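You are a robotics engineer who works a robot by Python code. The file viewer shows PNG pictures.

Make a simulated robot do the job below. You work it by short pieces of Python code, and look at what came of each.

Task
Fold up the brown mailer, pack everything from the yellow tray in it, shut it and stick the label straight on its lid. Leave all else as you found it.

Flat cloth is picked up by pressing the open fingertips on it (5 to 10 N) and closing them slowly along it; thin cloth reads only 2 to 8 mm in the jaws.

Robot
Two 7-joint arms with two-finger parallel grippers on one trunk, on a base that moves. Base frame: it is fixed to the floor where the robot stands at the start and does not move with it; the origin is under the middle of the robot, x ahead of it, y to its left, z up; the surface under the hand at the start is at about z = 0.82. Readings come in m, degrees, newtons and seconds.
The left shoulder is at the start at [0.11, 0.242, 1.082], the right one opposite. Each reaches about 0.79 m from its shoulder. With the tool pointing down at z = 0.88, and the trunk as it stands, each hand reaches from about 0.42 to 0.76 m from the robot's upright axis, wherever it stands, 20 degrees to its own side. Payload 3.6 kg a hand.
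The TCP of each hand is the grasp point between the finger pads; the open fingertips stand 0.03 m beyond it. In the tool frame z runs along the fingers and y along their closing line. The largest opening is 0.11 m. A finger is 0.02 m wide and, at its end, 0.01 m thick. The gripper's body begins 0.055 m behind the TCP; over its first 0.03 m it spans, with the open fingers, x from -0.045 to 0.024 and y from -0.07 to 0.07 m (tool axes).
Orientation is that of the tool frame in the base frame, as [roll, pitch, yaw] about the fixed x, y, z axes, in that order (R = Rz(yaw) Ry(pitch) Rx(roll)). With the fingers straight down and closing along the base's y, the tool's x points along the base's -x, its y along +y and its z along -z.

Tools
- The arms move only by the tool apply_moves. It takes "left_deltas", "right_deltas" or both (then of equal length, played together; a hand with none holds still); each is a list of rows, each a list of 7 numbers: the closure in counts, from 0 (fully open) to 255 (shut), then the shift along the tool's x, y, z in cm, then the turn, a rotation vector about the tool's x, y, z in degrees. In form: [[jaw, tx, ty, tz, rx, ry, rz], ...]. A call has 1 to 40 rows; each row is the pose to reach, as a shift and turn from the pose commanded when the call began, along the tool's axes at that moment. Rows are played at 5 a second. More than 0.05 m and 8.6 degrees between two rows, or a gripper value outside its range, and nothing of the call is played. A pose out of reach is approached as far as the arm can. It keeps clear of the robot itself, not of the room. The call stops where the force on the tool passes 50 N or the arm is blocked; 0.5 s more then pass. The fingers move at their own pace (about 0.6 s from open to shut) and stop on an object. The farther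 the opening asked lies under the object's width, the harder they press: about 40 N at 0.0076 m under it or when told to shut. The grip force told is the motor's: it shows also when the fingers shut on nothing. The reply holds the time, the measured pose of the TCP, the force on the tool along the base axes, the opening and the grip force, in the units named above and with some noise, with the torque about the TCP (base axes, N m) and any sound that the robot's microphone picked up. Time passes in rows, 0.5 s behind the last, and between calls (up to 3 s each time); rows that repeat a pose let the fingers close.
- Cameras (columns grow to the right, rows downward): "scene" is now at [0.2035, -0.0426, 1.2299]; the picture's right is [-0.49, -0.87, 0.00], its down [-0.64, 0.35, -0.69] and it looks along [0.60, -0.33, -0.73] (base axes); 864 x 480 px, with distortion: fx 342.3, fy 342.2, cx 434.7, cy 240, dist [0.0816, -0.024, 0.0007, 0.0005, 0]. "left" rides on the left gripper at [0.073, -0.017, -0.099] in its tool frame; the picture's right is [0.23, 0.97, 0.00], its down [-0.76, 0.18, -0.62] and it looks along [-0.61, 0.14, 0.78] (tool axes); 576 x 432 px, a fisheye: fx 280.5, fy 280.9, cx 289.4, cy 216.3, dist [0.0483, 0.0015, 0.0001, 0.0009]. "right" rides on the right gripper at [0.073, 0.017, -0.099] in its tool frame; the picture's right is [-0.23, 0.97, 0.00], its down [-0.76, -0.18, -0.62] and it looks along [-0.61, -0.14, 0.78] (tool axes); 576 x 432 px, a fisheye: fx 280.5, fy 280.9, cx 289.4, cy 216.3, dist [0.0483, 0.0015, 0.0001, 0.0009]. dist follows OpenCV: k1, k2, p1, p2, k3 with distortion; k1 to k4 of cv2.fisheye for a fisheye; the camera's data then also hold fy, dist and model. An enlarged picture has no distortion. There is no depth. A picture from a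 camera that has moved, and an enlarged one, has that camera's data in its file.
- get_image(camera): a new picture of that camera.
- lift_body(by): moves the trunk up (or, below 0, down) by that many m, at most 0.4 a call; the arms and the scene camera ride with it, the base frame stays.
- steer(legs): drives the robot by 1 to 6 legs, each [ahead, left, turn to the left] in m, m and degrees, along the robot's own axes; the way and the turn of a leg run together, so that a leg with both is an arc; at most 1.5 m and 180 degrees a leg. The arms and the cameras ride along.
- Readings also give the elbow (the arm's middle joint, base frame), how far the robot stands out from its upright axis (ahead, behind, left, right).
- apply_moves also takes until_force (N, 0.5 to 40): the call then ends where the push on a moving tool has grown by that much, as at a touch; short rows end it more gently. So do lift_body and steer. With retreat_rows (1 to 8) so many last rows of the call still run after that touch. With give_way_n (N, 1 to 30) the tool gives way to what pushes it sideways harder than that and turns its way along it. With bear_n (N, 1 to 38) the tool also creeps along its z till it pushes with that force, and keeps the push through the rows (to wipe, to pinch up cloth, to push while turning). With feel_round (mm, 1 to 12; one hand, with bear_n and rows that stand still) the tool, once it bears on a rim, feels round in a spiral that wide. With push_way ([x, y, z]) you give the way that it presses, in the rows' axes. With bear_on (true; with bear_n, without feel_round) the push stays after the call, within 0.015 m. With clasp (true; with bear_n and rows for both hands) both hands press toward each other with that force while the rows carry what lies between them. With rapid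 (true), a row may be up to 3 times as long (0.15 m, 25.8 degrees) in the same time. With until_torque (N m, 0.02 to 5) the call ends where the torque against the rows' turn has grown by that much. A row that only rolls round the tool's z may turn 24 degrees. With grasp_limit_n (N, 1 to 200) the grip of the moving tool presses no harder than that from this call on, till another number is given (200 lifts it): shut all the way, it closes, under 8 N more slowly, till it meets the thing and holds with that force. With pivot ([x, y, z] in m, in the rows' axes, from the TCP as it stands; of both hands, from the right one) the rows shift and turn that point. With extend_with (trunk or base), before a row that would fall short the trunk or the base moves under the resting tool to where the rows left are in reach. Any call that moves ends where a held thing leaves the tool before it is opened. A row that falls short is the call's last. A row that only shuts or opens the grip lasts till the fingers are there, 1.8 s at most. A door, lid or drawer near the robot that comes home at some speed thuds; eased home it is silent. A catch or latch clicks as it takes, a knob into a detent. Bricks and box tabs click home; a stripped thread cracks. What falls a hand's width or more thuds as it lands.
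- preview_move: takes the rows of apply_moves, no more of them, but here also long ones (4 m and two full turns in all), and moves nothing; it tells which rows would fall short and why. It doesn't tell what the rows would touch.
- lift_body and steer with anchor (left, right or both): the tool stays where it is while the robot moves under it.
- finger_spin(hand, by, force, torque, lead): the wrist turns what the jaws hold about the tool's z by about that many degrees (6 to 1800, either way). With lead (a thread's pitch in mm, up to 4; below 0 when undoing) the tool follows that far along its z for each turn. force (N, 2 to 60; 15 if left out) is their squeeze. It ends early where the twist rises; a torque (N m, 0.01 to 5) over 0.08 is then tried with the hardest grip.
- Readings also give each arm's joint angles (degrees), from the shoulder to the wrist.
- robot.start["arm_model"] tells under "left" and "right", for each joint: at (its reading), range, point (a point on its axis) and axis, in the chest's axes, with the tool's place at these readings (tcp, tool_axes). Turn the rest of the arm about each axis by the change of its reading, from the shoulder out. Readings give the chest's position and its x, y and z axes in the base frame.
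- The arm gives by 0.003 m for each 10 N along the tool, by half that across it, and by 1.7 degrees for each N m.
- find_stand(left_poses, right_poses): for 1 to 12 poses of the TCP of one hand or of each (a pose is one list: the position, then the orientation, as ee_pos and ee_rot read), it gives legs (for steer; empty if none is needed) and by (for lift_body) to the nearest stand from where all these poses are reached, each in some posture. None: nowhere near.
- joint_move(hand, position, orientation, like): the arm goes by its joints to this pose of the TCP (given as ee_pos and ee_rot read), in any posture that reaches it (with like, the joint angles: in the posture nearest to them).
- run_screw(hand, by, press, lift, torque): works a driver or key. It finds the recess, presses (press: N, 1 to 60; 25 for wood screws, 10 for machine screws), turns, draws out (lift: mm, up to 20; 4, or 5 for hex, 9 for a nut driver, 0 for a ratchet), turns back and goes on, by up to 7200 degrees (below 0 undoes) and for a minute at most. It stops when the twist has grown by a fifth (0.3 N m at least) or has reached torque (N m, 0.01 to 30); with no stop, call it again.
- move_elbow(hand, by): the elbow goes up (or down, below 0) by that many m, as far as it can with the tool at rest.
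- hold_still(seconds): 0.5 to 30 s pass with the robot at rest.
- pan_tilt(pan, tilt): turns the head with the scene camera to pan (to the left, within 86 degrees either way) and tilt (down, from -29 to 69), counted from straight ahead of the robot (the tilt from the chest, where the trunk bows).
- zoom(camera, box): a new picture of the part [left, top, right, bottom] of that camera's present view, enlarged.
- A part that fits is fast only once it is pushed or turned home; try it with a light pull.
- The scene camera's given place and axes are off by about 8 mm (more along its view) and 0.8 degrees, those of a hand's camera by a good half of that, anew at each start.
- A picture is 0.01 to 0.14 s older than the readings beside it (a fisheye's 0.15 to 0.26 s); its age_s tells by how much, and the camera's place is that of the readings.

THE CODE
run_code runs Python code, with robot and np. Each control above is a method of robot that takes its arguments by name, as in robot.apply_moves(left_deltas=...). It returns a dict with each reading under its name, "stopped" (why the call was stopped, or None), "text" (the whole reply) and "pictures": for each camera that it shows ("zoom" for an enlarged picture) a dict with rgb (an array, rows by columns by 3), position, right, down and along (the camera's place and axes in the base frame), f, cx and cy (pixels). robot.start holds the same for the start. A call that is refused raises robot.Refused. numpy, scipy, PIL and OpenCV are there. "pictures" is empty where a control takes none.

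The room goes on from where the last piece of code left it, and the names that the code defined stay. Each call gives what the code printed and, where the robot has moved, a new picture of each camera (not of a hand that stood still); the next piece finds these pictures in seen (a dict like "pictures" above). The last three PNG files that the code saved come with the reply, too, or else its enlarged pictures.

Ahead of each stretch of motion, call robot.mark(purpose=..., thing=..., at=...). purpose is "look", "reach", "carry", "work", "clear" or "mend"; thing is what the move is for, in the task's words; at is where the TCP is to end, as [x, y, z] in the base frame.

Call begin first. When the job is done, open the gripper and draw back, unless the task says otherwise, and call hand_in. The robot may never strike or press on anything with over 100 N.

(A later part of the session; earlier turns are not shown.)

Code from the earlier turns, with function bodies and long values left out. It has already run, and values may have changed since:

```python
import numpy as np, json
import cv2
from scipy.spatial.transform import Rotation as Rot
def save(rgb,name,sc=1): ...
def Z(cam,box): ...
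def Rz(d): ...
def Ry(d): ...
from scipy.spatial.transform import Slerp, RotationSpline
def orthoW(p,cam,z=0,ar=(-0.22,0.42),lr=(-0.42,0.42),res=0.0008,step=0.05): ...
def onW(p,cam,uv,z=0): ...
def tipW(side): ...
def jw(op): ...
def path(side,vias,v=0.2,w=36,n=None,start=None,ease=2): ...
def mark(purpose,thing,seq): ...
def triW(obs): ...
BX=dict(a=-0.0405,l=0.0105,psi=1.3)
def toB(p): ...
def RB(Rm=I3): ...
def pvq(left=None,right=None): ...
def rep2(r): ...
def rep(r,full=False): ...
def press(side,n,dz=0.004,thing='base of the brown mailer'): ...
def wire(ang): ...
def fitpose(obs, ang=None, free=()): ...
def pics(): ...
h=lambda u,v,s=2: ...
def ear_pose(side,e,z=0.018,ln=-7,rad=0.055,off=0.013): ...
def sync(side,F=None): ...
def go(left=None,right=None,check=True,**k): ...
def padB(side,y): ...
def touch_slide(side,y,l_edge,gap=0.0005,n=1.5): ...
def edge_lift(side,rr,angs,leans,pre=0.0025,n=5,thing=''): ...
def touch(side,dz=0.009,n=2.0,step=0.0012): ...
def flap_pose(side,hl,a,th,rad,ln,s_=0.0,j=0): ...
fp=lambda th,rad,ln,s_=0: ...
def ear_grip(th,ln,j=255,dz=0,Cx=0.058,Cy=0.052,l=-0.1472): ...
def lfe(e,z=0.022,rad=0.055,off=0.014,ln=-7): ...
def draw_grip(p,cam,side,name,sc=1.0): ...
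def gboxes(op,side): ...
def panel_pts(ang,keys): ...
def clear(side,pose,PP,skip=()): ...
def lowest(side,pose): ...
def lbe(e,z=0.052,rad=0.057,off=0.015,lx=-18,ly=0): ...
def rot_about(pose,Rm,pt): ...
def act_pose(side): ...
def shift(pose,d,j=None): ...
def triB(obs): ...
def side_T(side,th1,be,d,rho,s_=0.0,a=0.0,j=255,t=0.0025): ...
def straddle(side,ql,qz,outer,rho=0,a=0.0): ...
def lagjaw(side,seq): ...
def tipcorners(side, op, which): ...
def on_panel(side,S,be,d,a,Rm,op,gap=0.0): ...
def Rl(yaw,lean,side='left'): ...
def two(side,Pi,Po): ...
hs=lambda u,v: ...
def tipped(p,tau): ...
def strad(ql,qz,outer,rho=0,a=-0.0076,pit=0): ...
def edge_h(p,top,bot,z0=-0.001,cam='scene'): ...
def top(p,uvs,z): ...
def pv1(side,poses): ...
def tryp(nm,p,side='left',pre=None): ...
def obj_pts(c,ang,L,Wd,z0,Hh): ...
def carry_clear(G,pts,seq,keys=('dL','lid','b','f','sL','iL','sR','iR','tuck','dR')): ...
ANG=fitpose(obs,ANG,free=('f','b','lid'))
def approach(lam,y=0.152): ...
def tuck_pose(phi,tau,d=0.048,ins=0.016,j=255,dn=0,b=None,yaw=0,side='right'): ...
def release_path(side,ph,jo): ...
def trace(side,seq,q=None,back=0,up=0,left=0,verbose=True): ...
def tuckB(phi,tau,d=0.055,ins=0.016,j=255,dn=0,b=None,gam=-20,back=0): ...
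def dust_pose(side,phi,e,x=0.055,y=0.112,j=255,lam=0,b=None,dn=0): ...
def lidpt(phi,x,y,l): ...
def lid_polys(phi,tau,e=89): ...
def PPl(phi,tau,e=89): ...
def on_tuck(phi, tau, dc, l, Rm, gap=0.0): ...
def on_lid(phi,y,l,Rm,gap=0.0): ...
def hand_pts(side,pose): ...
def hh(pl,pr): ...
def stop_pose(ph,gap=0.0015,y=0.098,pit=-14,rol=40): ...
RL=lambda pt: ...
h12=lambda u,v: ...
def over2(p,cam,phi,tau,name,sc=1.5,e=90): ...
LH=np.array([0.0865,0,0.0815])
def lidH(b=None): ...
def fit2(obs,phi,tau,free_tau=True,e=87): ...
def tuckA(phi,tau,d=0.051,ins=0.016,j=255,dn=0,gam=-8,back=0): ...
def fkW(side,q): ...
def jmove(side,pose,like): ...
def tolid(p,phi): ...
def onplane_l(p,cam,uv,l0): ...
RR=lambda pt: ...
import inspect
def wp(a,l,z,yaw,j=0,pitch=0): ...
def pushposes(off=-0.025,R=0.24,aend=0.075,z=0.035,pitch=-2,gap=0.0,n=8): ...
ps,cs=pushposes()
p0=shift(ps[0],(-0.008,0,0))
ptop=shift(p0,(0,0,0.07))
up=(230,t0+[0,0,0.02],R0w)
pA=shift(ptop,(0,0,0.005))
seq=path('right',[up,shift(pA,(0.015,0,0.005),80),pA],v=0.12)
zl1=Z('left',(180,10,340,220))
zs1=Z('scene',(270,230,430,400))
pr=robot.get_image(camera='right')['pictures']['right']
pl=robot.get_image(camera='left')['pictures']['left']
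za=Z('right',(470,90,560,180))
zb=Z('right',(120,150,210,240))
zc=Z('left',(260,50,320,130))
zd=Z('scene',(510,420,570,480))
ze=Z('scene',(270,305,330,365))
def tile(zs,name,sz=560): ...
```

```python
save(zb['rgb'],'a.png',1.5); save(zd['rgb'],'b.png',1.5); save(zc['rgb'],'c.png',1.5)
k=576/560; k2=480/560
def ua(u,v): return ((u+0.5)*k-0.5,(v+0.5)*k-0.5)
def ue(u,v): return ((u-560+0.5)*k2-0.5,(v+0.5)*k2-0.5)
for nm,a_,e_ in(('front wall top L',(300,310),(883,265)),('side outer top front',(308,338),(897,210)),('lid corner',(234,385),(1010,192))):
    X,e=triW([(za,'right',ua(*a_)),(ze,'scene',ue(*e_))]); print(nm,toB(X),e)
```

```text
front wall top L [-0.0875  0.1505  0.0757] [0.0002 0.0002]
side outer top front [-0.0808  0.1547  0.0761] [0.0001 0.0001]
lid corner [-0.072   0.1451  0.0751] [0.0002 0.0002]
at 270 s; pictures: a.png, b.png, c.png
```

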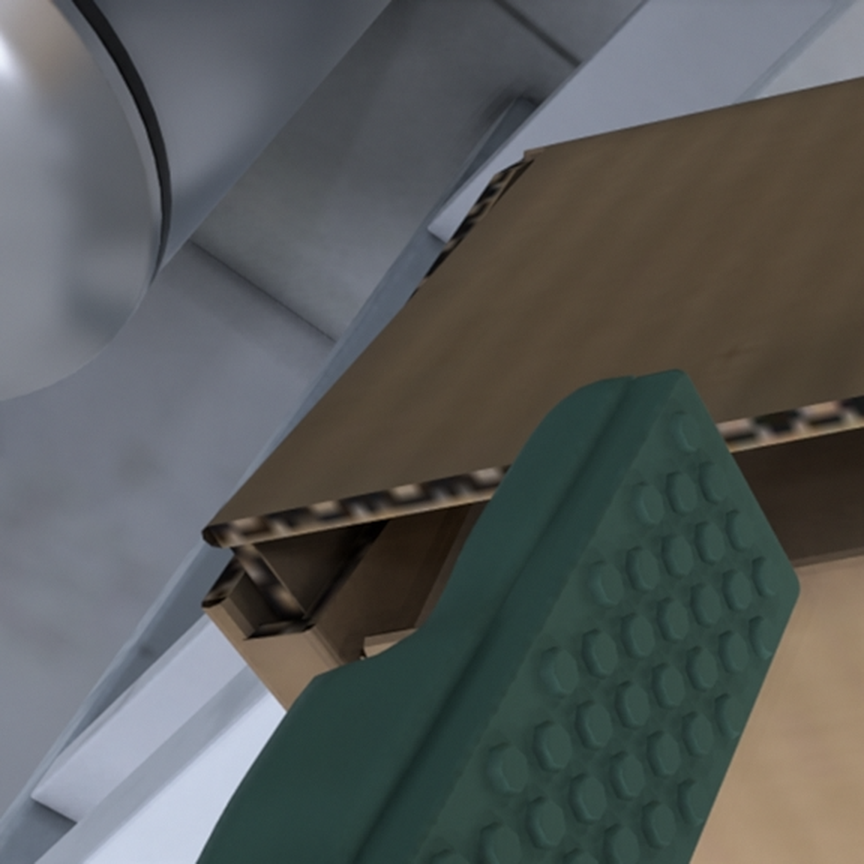

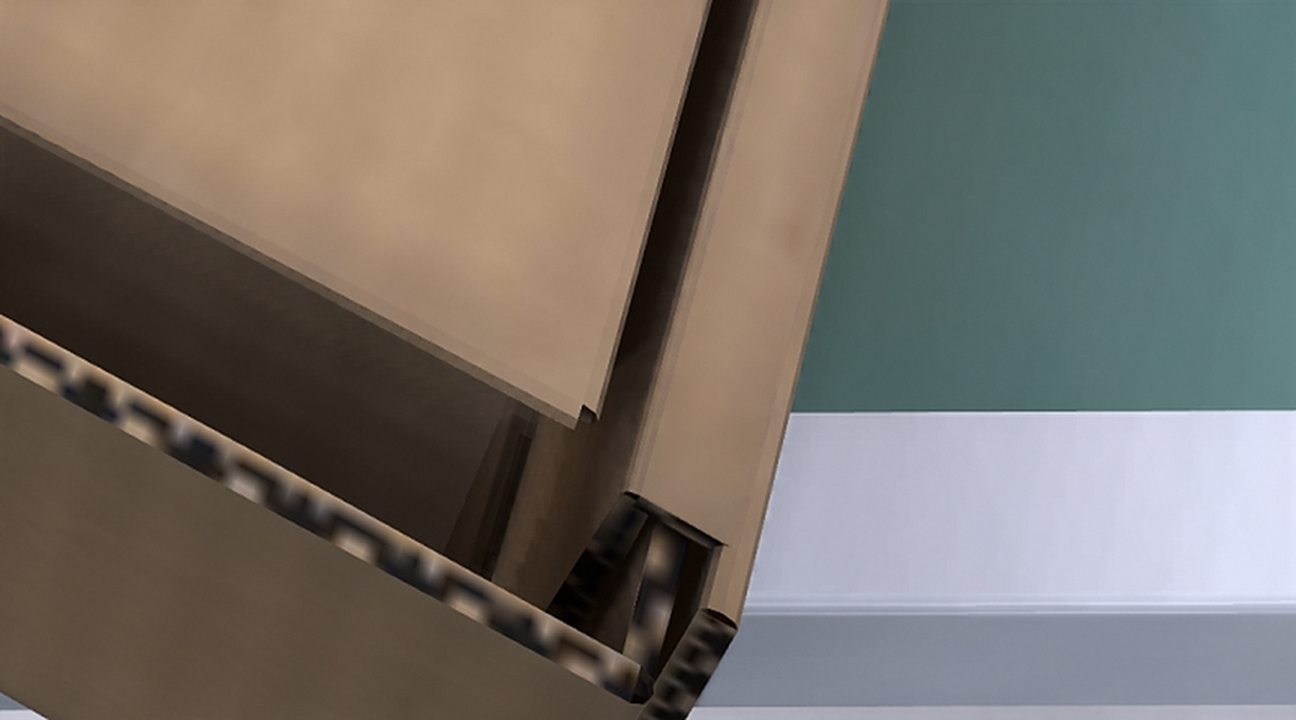

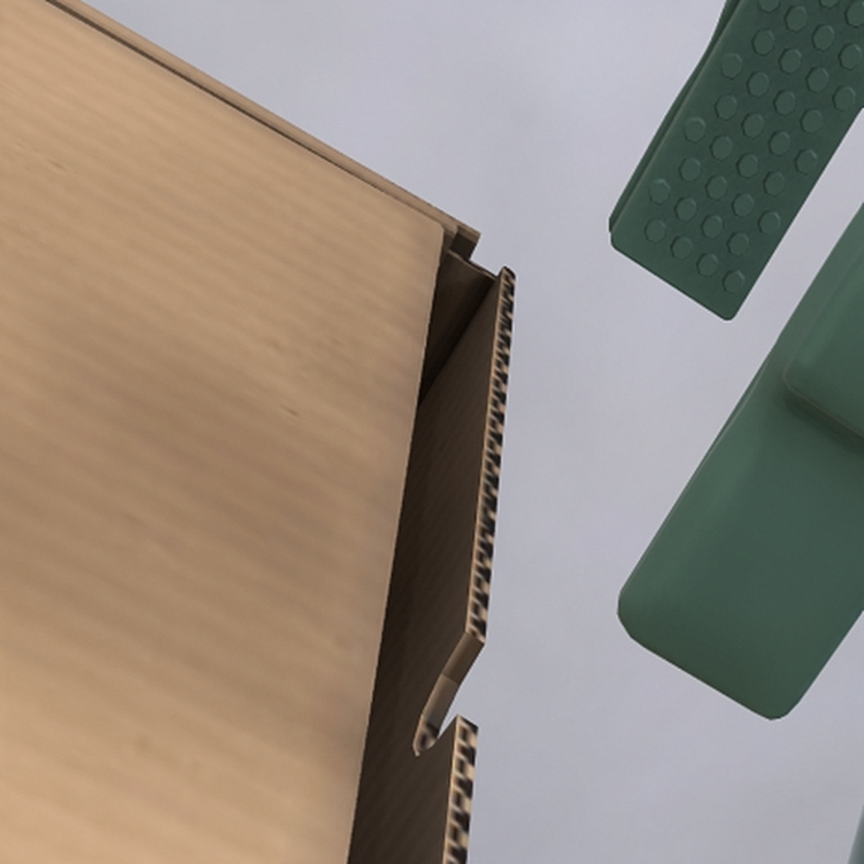

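```python
ps,cs=pushposes(gap=0.005,z=0.04,aend=0.08)
p0=shift(ps[0],(-0.008,0,0))
seq1=path('right',[shift(p0,(0,0,0.05)),p0],v=0.12)
seq2=path('right',ps,v=0.07,w=20,start=p0)
seq=seq1+seq2
t=pvq(right=seq); print(len(seq),t)
if 'every row is in reach' in t:
    mark('reach','brown mailer',seq1); r=go(right=seq1)
    if abs(np.array(r['right_wrist_force'])).max()<2.5:
        mark('work','brown mailer',seq2); r=go(right=seq2)
```

```text
20 every row is in reach
t=271.3 stopped=None
 l tcp[-0.0385  0.219   0.1289] tip[-0.0531  0.1931  0.1249] F[ 1.4 -0.3  0. ] T[-0.01 -0.01  0.02] op 0.0097 gf 0.1 elb[-0.22  0.46  0.2 ] q[  89   52  -85   75  -55  116 -125]
 r tcp[-0.1775  0.0277  0.0708] tip[-0.1765  0.0273  0.0408] F[-0.2 -0.5  0. ] T[-0.01 -0.    0.  ] op 0.1097 gf 0.0 elb[-0.15 -0.22  0.41] q[ 134    0 -113  116  127  -70  152]
 >> right joints allow a turn about the tool's z of: [60.0, -360.0] | stops so far: 1, the hardest at 51 N
   box tip right [-0.1097 -0.0241  0.0398] planned [-0.109 -0.025  0.039] rot err [ 0.1 -0.2  0.2]
t=274.7 stopped=None
 l tcp[-0.0386  0.219   0.129 ] tip[-0.0531  0.193   0.125 ] F[ 0.   0.  -0.4] T[-0.03 -0.02 -0.02] op 0.0097 gf 0.1 elb[-0.22  0.46  0.2 ] q[  89   52  -85   75  -55  116 -125]
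 r tcp[-0.0228 -0.0534  0.0713] tip[-0.0218 -0.0532  0.0413] F[-1.2 -0.5  0. ] T[-0.01 -0.    0.  ] op 0.1097 gf 0.1 elb[-0.13 -0.31  0.35] q[ 122   17 -112   97  128  -84   98]
 >> right joints allow a turn about the tool's z of: [100.0, -310.0] | stops so far: 1, the hardest at 51 N
   box tip right [ 0.0647 -0.0245  0.0403] planned [ 0.0655 -0.0245  0.039 ] rot err [0.3 0.1 0.3]
at 275 s; pictures: scene, right
```

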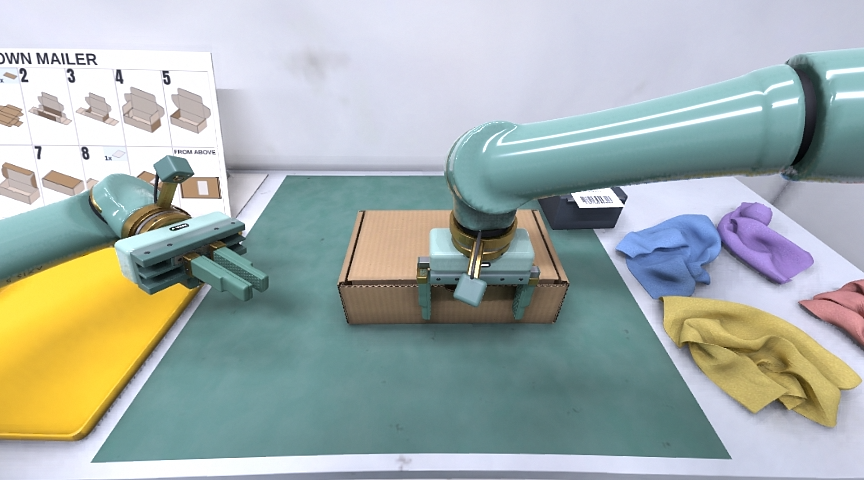

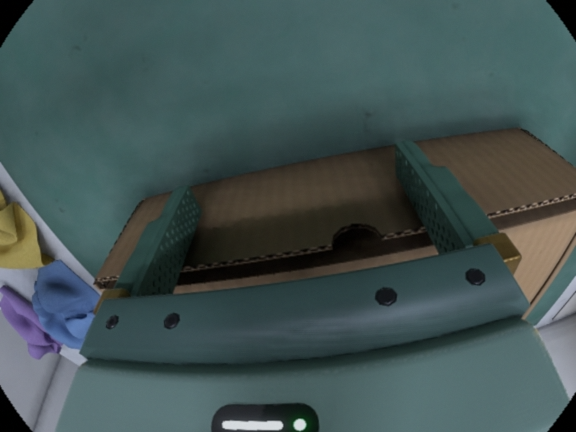

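```python
z1=Z('scene',(320,200,440,330)); z2=Z('scene',(490,180,640,330)); z3=Z('left',(0,0,170,170))
save(z1['rgb'],'a.png',1.5); save(z2['rgb'],'b.png',1.5); pl=robot.get_image(camera='left')['pictures']['left']; save(pl['rgb'],'c.png',2)
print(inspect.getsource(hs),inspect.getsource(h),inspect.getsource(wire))
```

```text
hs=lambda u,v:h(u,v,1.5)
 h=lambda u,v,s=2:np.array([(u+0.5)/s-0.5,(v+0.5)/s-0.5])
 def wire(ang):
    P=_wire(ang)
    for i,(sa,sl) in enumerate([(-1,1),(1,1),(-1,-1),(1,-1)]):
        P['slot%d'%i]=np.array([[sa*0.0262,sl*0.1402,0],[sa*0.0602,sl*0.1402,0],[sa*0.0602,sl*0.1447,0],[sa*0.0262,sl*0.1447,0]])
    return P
at 275 s; pictures: a.png, b.png, c.png
```

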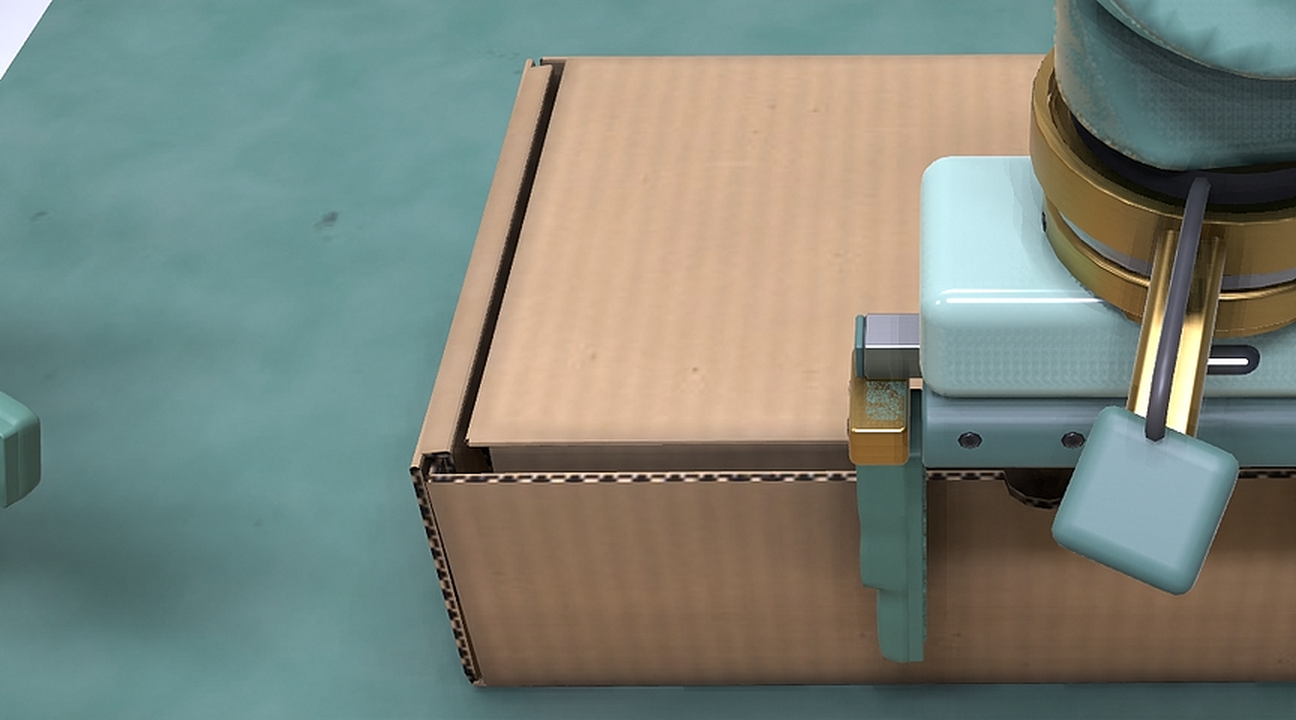

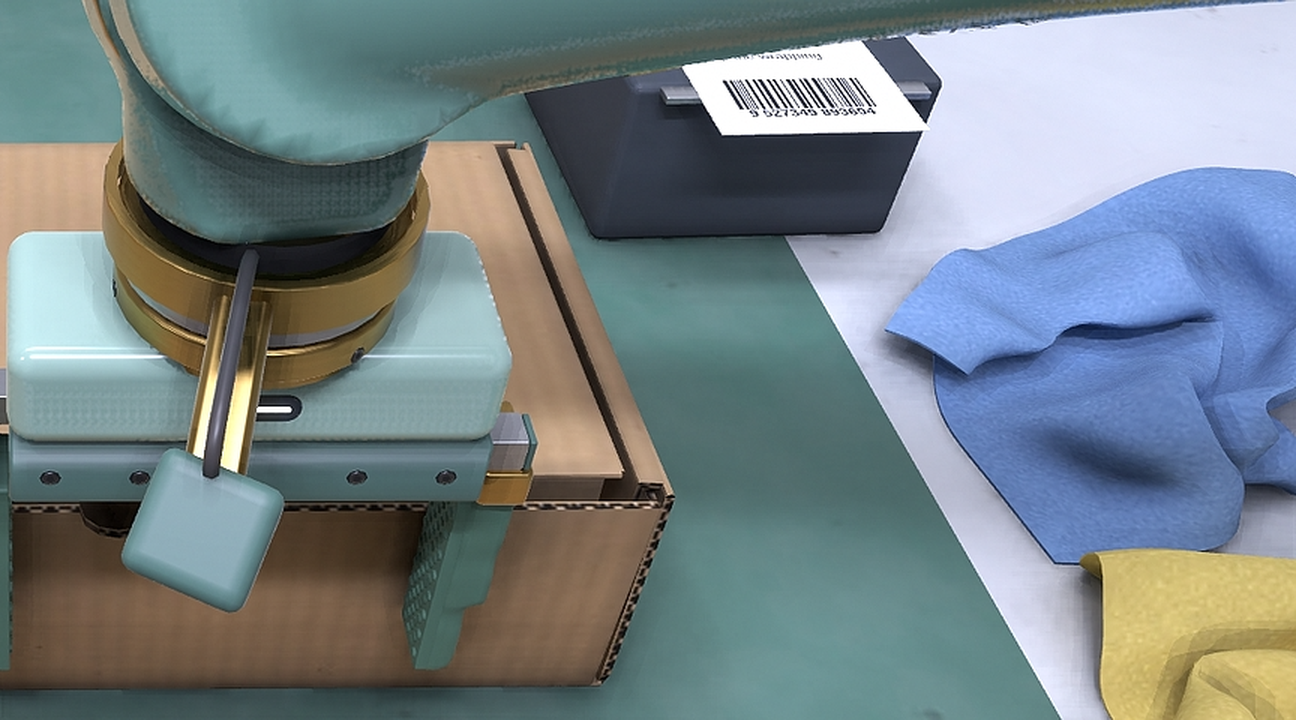

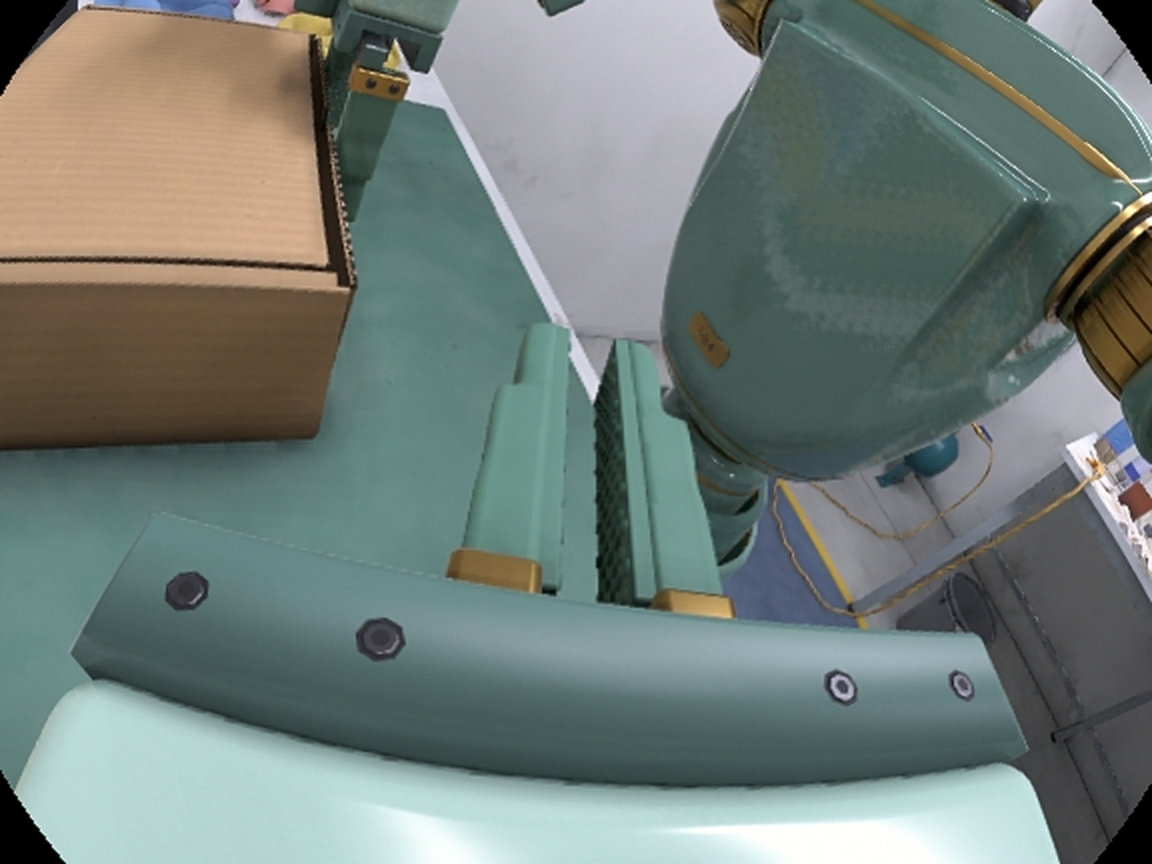

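```python
z4=Z('left',(100,90,230,230)); z5=Z('left',(10,0,190,80)); z6=Z('right',(470,100,576,230))
save(z4['rgb'],'a.png',1.5); save(z5['rgb'],'b.png',1.5); save(z6['rgb'],'c.png',1.5)
for nm,z,uv in(('lid BL',z1,(565,58)),('lid FL',z1,(470,441)),('lid BR',z2,(497,143)),('lid FR',z2,(622,473))):
    print(nm,onW(z,'scene',hs(*uv),0.0845))
```

```text
lid BL [[0.158  0.1119 0.0845]]
lid FL [[-0.0006  0.1098  0.0845]]
lid BR [[ 0.1583 -0.1644  0.0845]]
lid FR [[ 0.0005 -0.1642  0.0845]]
at 275 s; pictures: a.png, b.png, c.png
```

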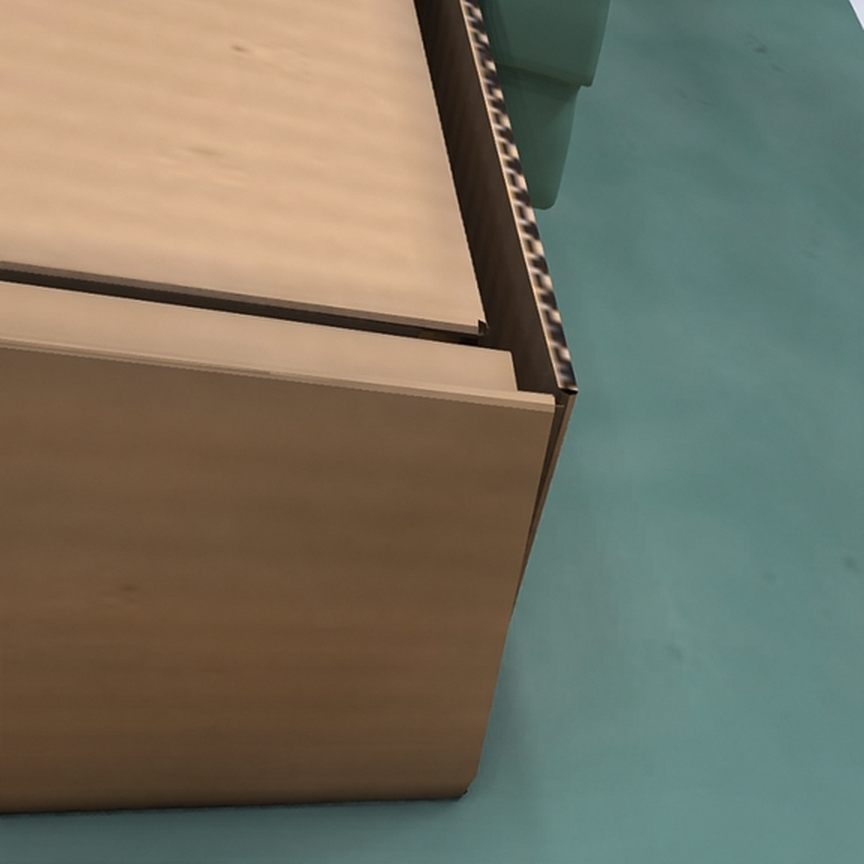

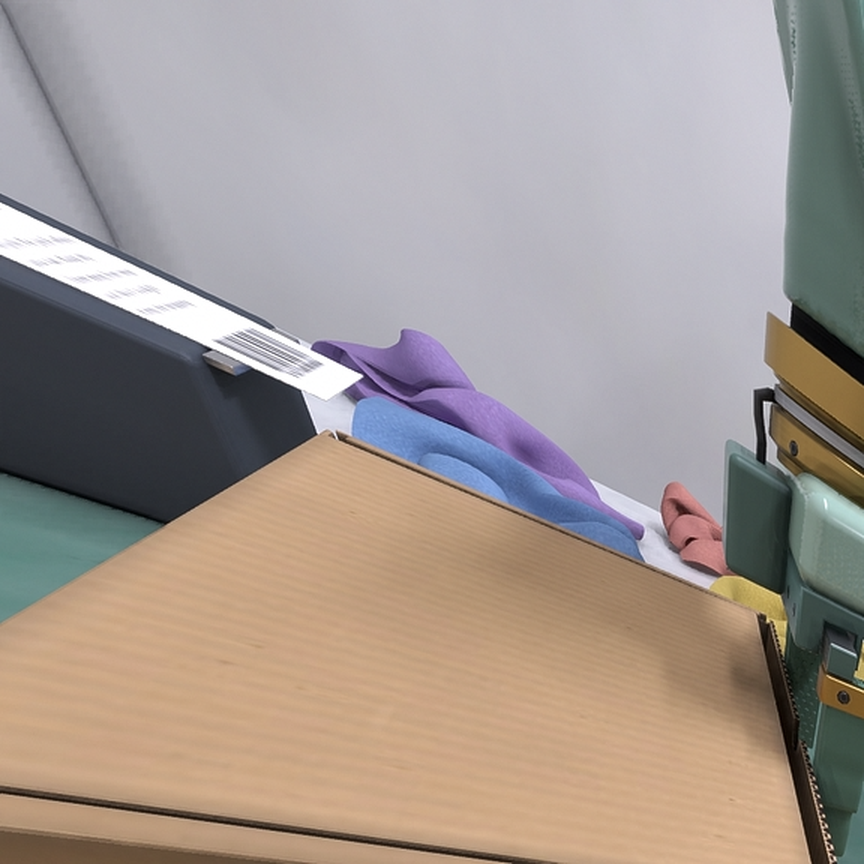

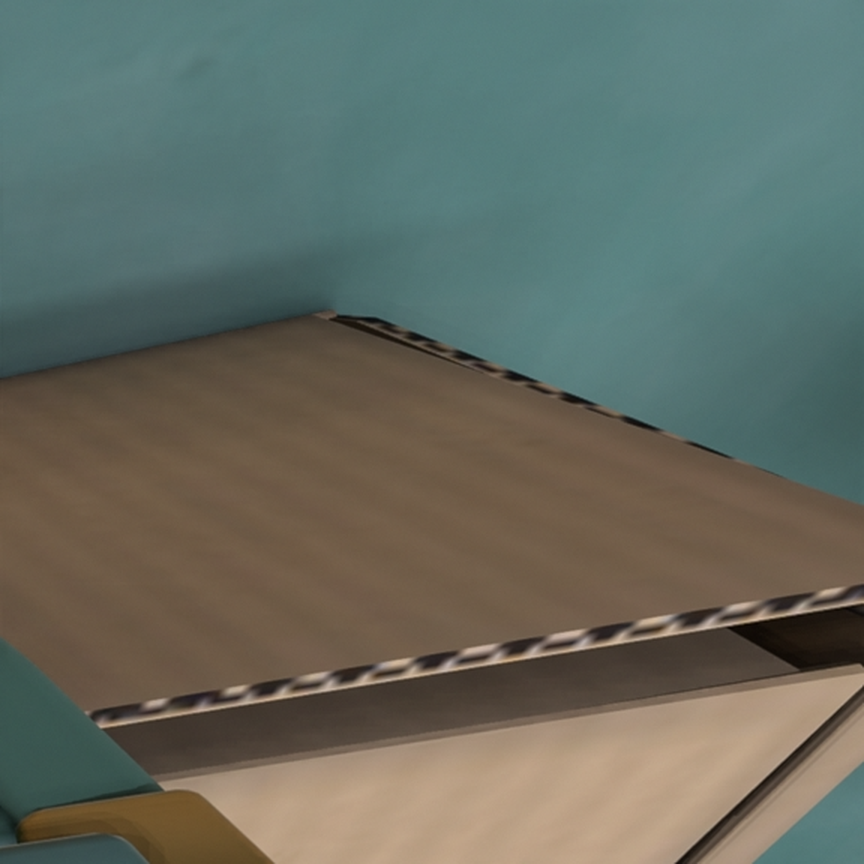

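```python
print('lab FL',triW([(z2,'scene',hs(722,136)),(z5,'left',hs(326,399))]))
print('lab FR',triW([(z2,'scene',hs(929,130)),(z5,'left',hs(364,376))]))
print('lid FL',triW([(z1,'scene',hs(470,441)),(z4,'left',hs(478,321))]))
print('lid FL 3',triW([(z1,'scene',hs(470,441)),(z4,'left',hs(478,321)),(z6,'right',hs(859,672))]))
print('lid FL LR',triW([(z4,'left',hs(478,321)),(z6,'right',hs(859,672))]))
print('lid FR',triW([(z2,'scene',hs(622,473)),(z5,'left',hs(757,616))]))
print('back wall BR',triW([(z2,'scene',hs(517,143)),(z5,'left',hs(329,431))]))
print('bar FL',triW([(z2,'scene',hs(667,101)),(z5,'left',hs(236,371))]))
z7=Z('left',(30,0,80,40)); save(z7['rgb'],'a.png',1.5)
z8=Z('scene',(560,180,640,235)); save(z8['rgb'],'b.png',1.5)
z9=Z('scene',(120,130,240,230)); save(z9['rgb'],'c.png',1.5)
```

```text
lab FL (array([ 0.1734, -0.249 ,  0.0765]), array([0.0002, 0.0002]))
lab FR (array([ 0.1753, -0.3232,  0.0768]), array([0.0008, 0.0008]))
lid FL (array([-0.0034,  0.109 ,  0.087 ]), array([0.0004, 0.0004]))
lid FL 3 (array([-0.0028,  0.1079,  0.0852]), array([0.0018, 0.0013, 0.002 ]))
lid FL LR (array([-0.0039,  0.1053,  0.0843]), array([0.0007, 0.0007]))
lid FR (array([-0.0044, -0.1618,  0.0877]), array([0.0014, 0.0014]))
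back wall BR (array([ 0.1547, -0.1701,  0.086 ]), array([0.0008, 0.0008]))
bar FL (array([ 0.1966, -0.2365,  0.0755]), array([0.0008, 0.0008]))
at 275 s; pictures: a.png, b.png, c.png
```

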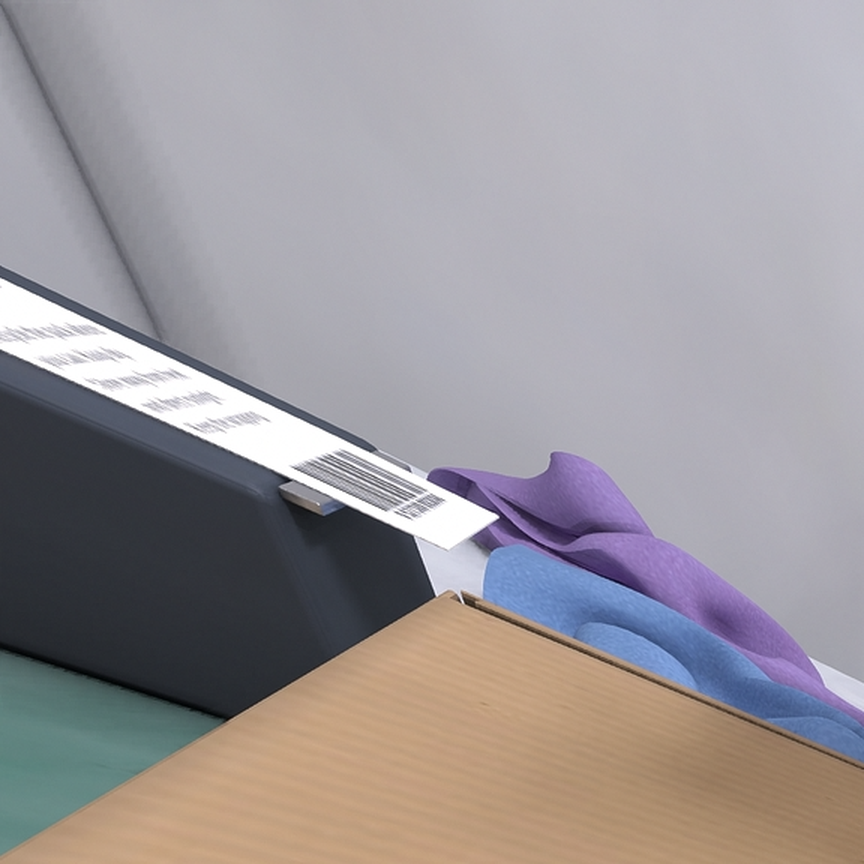

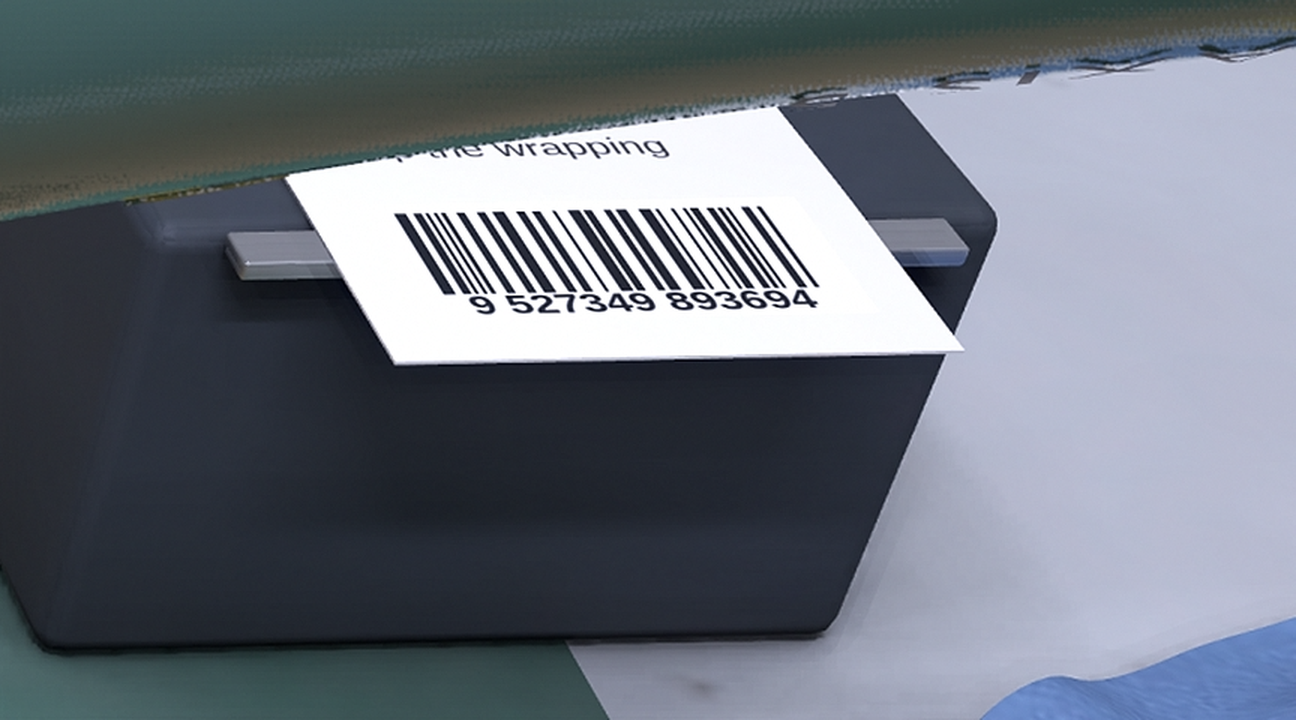

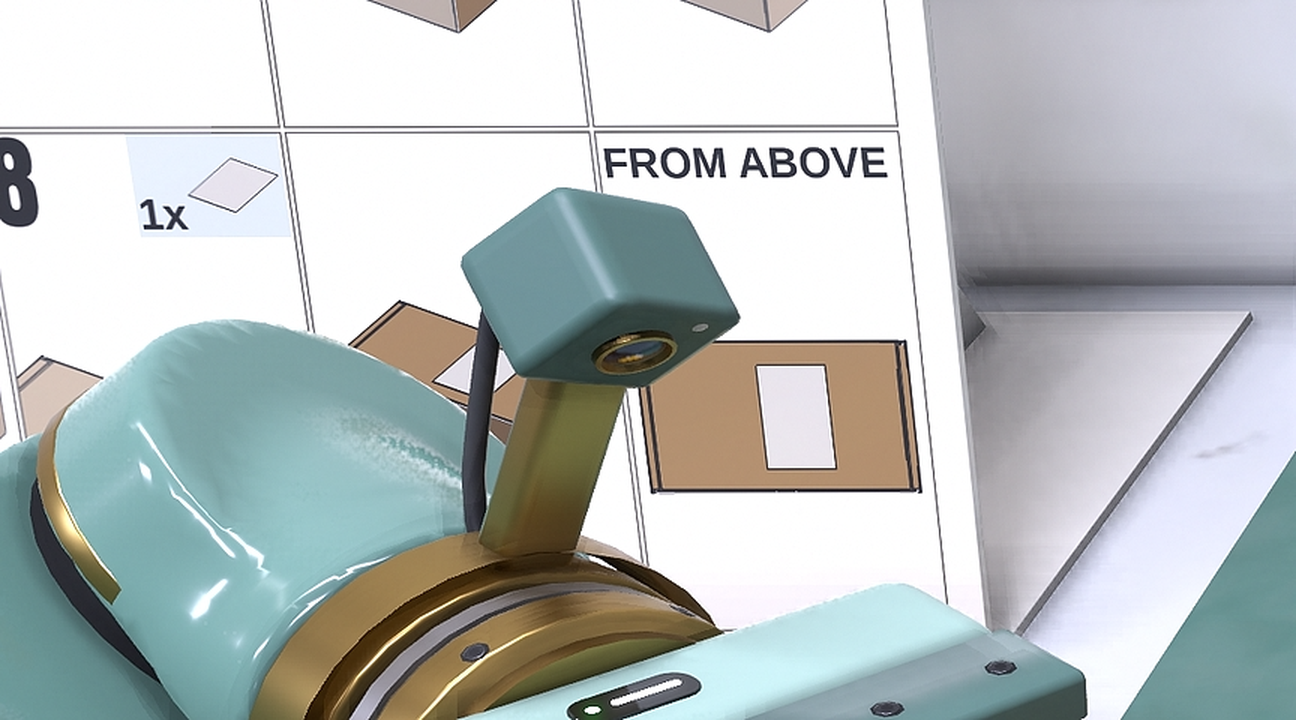

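```python
BX.update(a=0.0755,l=-0.028,psi=0.2); ANG['f']=88.5
RL=np.array([[0,-1,0],[0,0,1],[-1,0,0]],float).T   # camera on the left
RRt=np.array([[0,1,0],[0,0,-1],[-1,0,0]],float).T  # camera on the right
print(np.linalg.det(RL),np.linalg.det(RRt))
t0,Rw0=tipW('right')
for nm,Rg in(('camL',RL),('camR',RRt)):
    print(nm)
    pre=(jw(0.03),np.array([0.15,-0.2875,0.08]),Rz(1.5)@Rg)
    grasp=(jw(0.03),np.array([0.192,-0.2875,0.075]),Rz(1.5)@Rg)
    sl=Slerp([0,1],Rot.from_matrix([Rw0,pre[2]]))
    vias=[(0,t0+[-0.025,-0.01,0.02],Rw0),(80,np.array([-0.05,-0.17,0.11]),sl(0.3).as_matrix()),(jw(0.03),np.array([0.06,-0.28,0.11]),sl(0.8).as_matrix()),pre,grasp]
    s=path('right',vias,v=0.2)
    o=trace('right',s[::2]+[s[-1]]); print(len(s),pvq(right=s))
    place=(255,np.array([0.037,-0.028,0.10]),Ry(8)@Rg)
    s2=path('right',[(255,np.array([0.15,-0.27,0.14]),grasp[2]),(255,np.array([0.05,-0.1,0.14]),Ry(8)@Rg),place,shift(place,(-0.04,0,0))],start=grasp)
    trace('right',s2[::2]+[s2[-1]],q=o[-1][0]); 
    print(pvq(right=s[::2]+s2[::1]))
```

```text
1.0 1.0
camL
[ 123   18 -112   99  128  -84  100] 0.0 0.0 elb [-0.14 -0.31  0.35] wr [-0.04 -0.06  0.27]
[ 128   27 -112  111  123  -80  107] 0.0 0.0 elb [-0.16 -0.36  0.37] wr [-0.07 -0.1   0.29]
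[ 131   43 -111  124  112  -75  114] 0.0 0.0 elb [-0.2  -0.44  0.36] wr [-0.11 -0.17  0.31]
[ 130   58 -110  134   99  -70  120] 0.0 0.0 elb [-0.26 -0.49  0.33] wr [-0.14 -0.23  0.3 ]
[ 126   70 -110  139   82  -63  125] 0.0 0.0 elb [-0.3  -0.53  0.3 ] wr [-0.17 -0.27  0.28]
[ 120   78 -111  139   62  -53  132] 0.0 0.0 elb [-0.34 -0.54  0.28] wr [-0.17 -0.31  0.25]
[ 112   80 -109  136   37  -44  149] 0.0 0.0 elb [-0.35 -0.55  0.26] wr [-0.17 -0.33  0.21]
[ 88  78 -91 131  13 -45 172] 0.0 0.0 elb [-0.34 -0.54  0.23] wr [-0.15 -0.33  0.18]
[ 45  63 -46 121   1 -47 172] 0.0 0.0 elb [-0.33 -0.51  0.13] wr [-0.12 -0.32  0.13]
[ 37  42 -33 106 -17 -40 172] 0.0 0.0 elb [-0.31 -0.44  0.05] wr [-0.07 -0.29  0.08]
[ 43  38 -34  96 -18 -35 170] 0.0 0.0 elb [-0.29 -0.42  0.05] wr [-0.03 -0.29  0.07]
[ 43  38 -34  96 -18 -35 170] 0.0 0.0 elb [-0.29 -0.42  0.05] wr [-0.03 -0.29  0.07]
21 every row is in reach
[ 44  39 -35  98 -16 -37 170] 0.0 0.0 elb [-0.29 -0.43  0.05] wr [-0.03 -0.29  0.08]
[ 45  43 -35 111  -3 -50 167] 0.0 0.0 elb [-0.29 -0.45  0.07] wr [-0.06 -0.28  0.14]
[ 42  38 -36 124   2 -68 166] 0.0 0.0 elb [-0.29 -0.42  0.05] wr [-0.11 -0.22  0.15]
[ 41  27 -40 129   2 -84 164] 0.0 0.0 elb [-0.28 -0.37  0.01] wr [-0.15 -0.16  0.16]
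[ 41  13 -46 128  -2 -95 164] 0.0 0.0 elb [-0.27 -0.29 -0.01] wr [-0.17 -0.09  0.17]
[ 39   7 -55 120 -13 -94 170] 0.0 0.0 elb [-0.28 -0.26 -0.02] wr [-0.18 -0.03  0.13]
[ 35   7 -58 126 -16 -98 170] 0.0 0.0 elb [-0.31 -0.26 -0.03] wr [-0.22 -0.03  0.13]
[ 35   7 -58 126 -16 -98 170] 0.0 0.0 elb [-0.31 -0.26 -0.03] wr [-0.22 -0.03  0.13]
every row is in reach
camR
[ 123   18 -112   99  128  -84  100] 0.0 0.0 elb [-0.14 -0.31  0.35] wr [-0.04 -0.06  0.27]
[ 130   20 -113  108  127  -87  102] 0.0 0.0 elb [-0.15 -0.33  0.38] wr [-0.07 -0.06  0.29]
[ 136   25 -116  118  121  -92  102] 0.0 0.0 elb [-0.17 -0.35  0.4 ] wr [-0.11 -0.09  0.31]
[ 140   29 -119  128  112  -97  102] 0.0 0.0 elb [-0.19 -0.37  0.41] wr [-0.15 -0.11  0.3 ]
[ 140   32 -124  136   99 -102  103] 0.0 0.0 elb [-0.2  -0.39  0.41] wr [-0.17 -0.14  0.27]
[ 138   38 -130  139   83 -107   98] 0.0 0.0 elb [-0.2  -0.42  0.39] wr [-0.18 -0.17  0.24]
[ 136   42 -137  138   61 -105   90] 0.0 0.0 elb [-0.21 -0.44  0.37] wr [-0.17 -0.2   0.21]
[ 135   44 -146  134   39  -99   83] 0.0 0.0 elb [-0.21 -0.45  0.36] wr [-0.15 -0.23  0.18]
[ 127   46 -147  123   16  -91   76] 0.0 0.0 elb [-0.21 -0.46  0.33] wr [-0.12 -0.26  0.13]
[ 118   42 -147  106   -4  -82   77] 0.0 0.0 elb [-0.19 -0.44  0.3 ] wr [-0.07 -0.29  0.08]
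[ 116   38 -146   96   -5  -76   78] 0.0 0.0 elb [-0.17 -0.42  0.29] wr [-0.03 -0.29  0.08]
[ 116   38 -146   96   -5  -76   78] 0.0 0.0 elb [-0.17 -0.42  0.29] wr [-0.03 -0.29  0.08]
21 every row is in reach
[ 118   38 -146   98   -5  -76   77] 0.0 0.0 elb [-0.18 -0.43  0.3 ] wr [-0.03 -0.29  0.08]
[ 128   43 -147  111    2  -78   71] 0.0 0.0 elb [-0.2  -0.44  0.33] wr [-0.06 -0.28  0.14]
[ 127   41 -141  124   16  -92   67] 0.0 0.0 elb [-0.19 -0.43  0.34] wr [-0.11 -0.22  0.15]
[ 122   33 -131  129   32 -108   68] 0.0 0.0 elb [-0.16 -0.4   0.32] wr [-0.15 -0.16  0.16]
[ 116   22 -121  128   48 -123   72] 0.0 0.0 elb [-0.13 -0.34  0.3 ] wr [-0.17 -0.09  0.17]
[ 106   11 -118  120   52 -133   77] 0.0 0.0 elb [-0.12 -0.28  0.25] wr [-0.18 -0.03  0.13]
[  98   13 -112  126   57 -149   81] 0.0 0.0 elb [-0.12 -0.29  0.21] wr [-0.22 -0.03  0.13]
[  98   13 -112  126   57 -149   81] 0.0 0.0 elb [-0.12 -0.29  0.21] wr [-0.22 -0.03  0.13]
every row is in reach
at 275 s; pictures: scene
```

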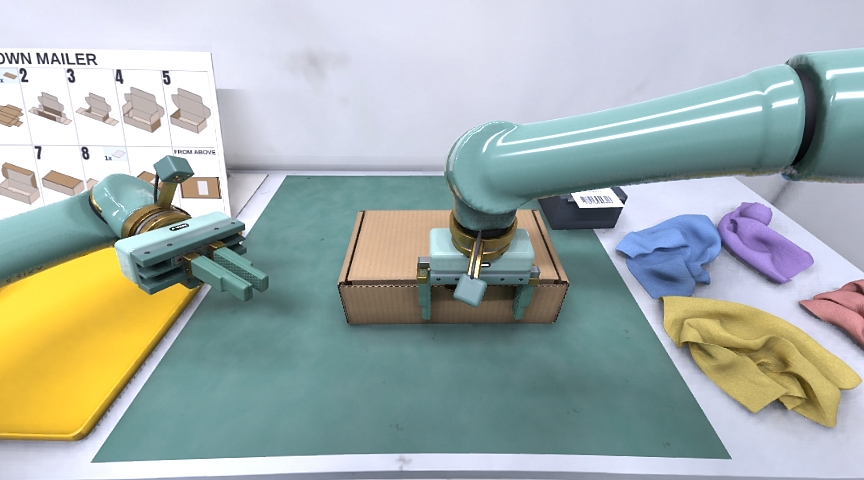

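```python
zc1=Z('scene',(600,190,820,440)); zc2=Z('right',(0,180,120,370)); zc3=Z('left',(40,0,170,40))
save(zc1['rgb'],'a.png',1.5); save(zc2['rgb'],'b.png',1.5); save(zl1['rgb'],'c.png',1.5)
ps_=robot.get_image(camera='scene')['pictures']['scene']
save(orthoW(ps_,'scene',0.0,ar=(-0.2,0.35),lr=(-0.6,-0.1),res=0.0006),'c.png')
```

```text
at 275 s; pictures: a.png, b.png, c.png
```

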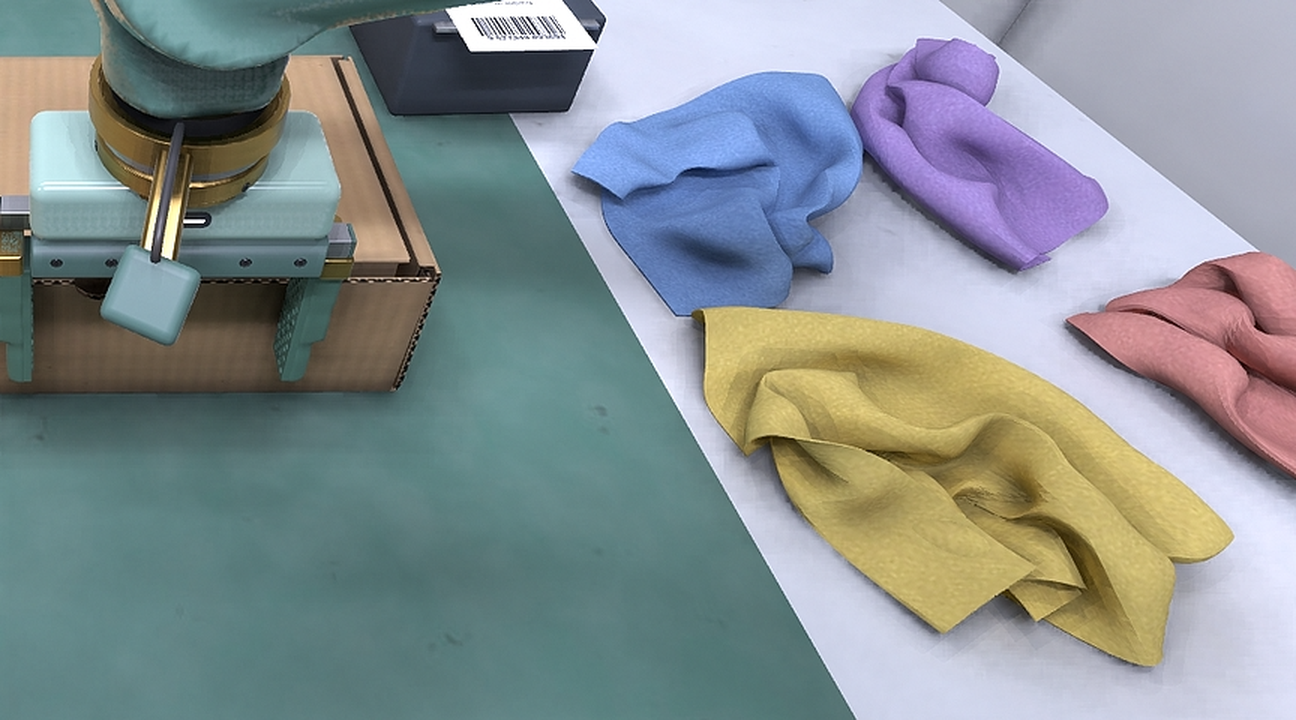

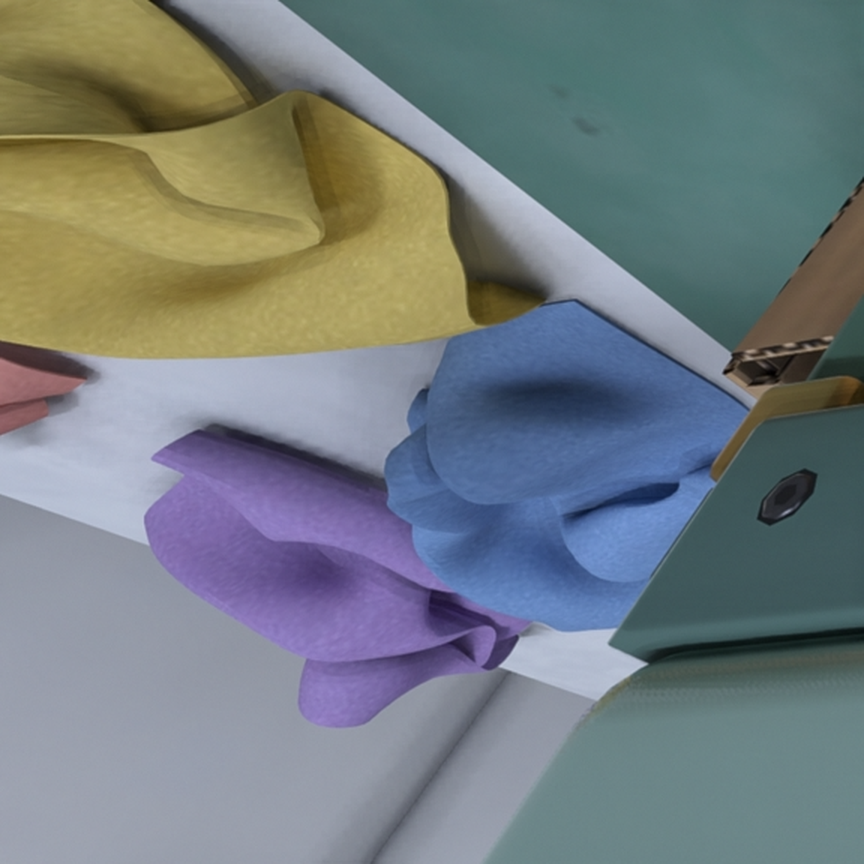

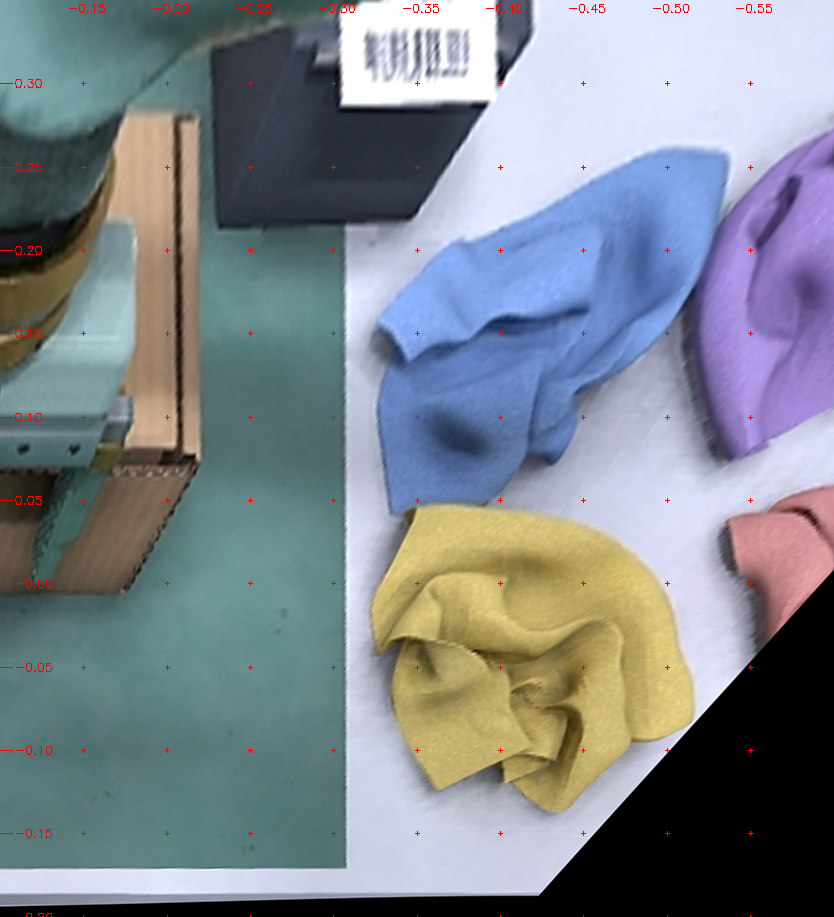

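```python
for nm,a_,b_ in(('yellow peak',(708,310),(476,324)),('yellow fold',(768,373),(321,240)),('yellow corner',(747,455),(297,93)),('blue corner',(676,315),(574,300)),('blue hump',(752,200),(485,502)),('blue fold',(775,165),(565,517)),('yellow edge',(772,437),(200,128))):
    print(nm,triW([(zc1,'scene',hs(*a_)),(zc2,'right',hs(*b_))]))
```

```text
yellow peak (array([ 0.0289, -0.3382,  0.0169]), array([0.0009, 0.0009]))
yellow fold (array([-0.0084, -0.3492,  0.0143]), array([0.0008, 0.0008]))
yellow corner (array([-0.0439, -0.3261,  0.0007]), array([0.0005, 0.0005]))
blue corner (array([ 0.0433, -0.3366, -0.0031]), array([0.0007, 0.0007]))
blue hump (array([ 0.0901, -0.3845,  0.0364]), array([0.0005, 0.0005]))
blue fold (array([ 0.1523, -0.4442,  0.0075]), array([0.0006, 0.0006]))
yellow edge (array([-0.0466, -0.3283,  0.018 ]), array([0.0009, 0.0009]))
at 275 s; pictures: none, as the robot has not moved
```

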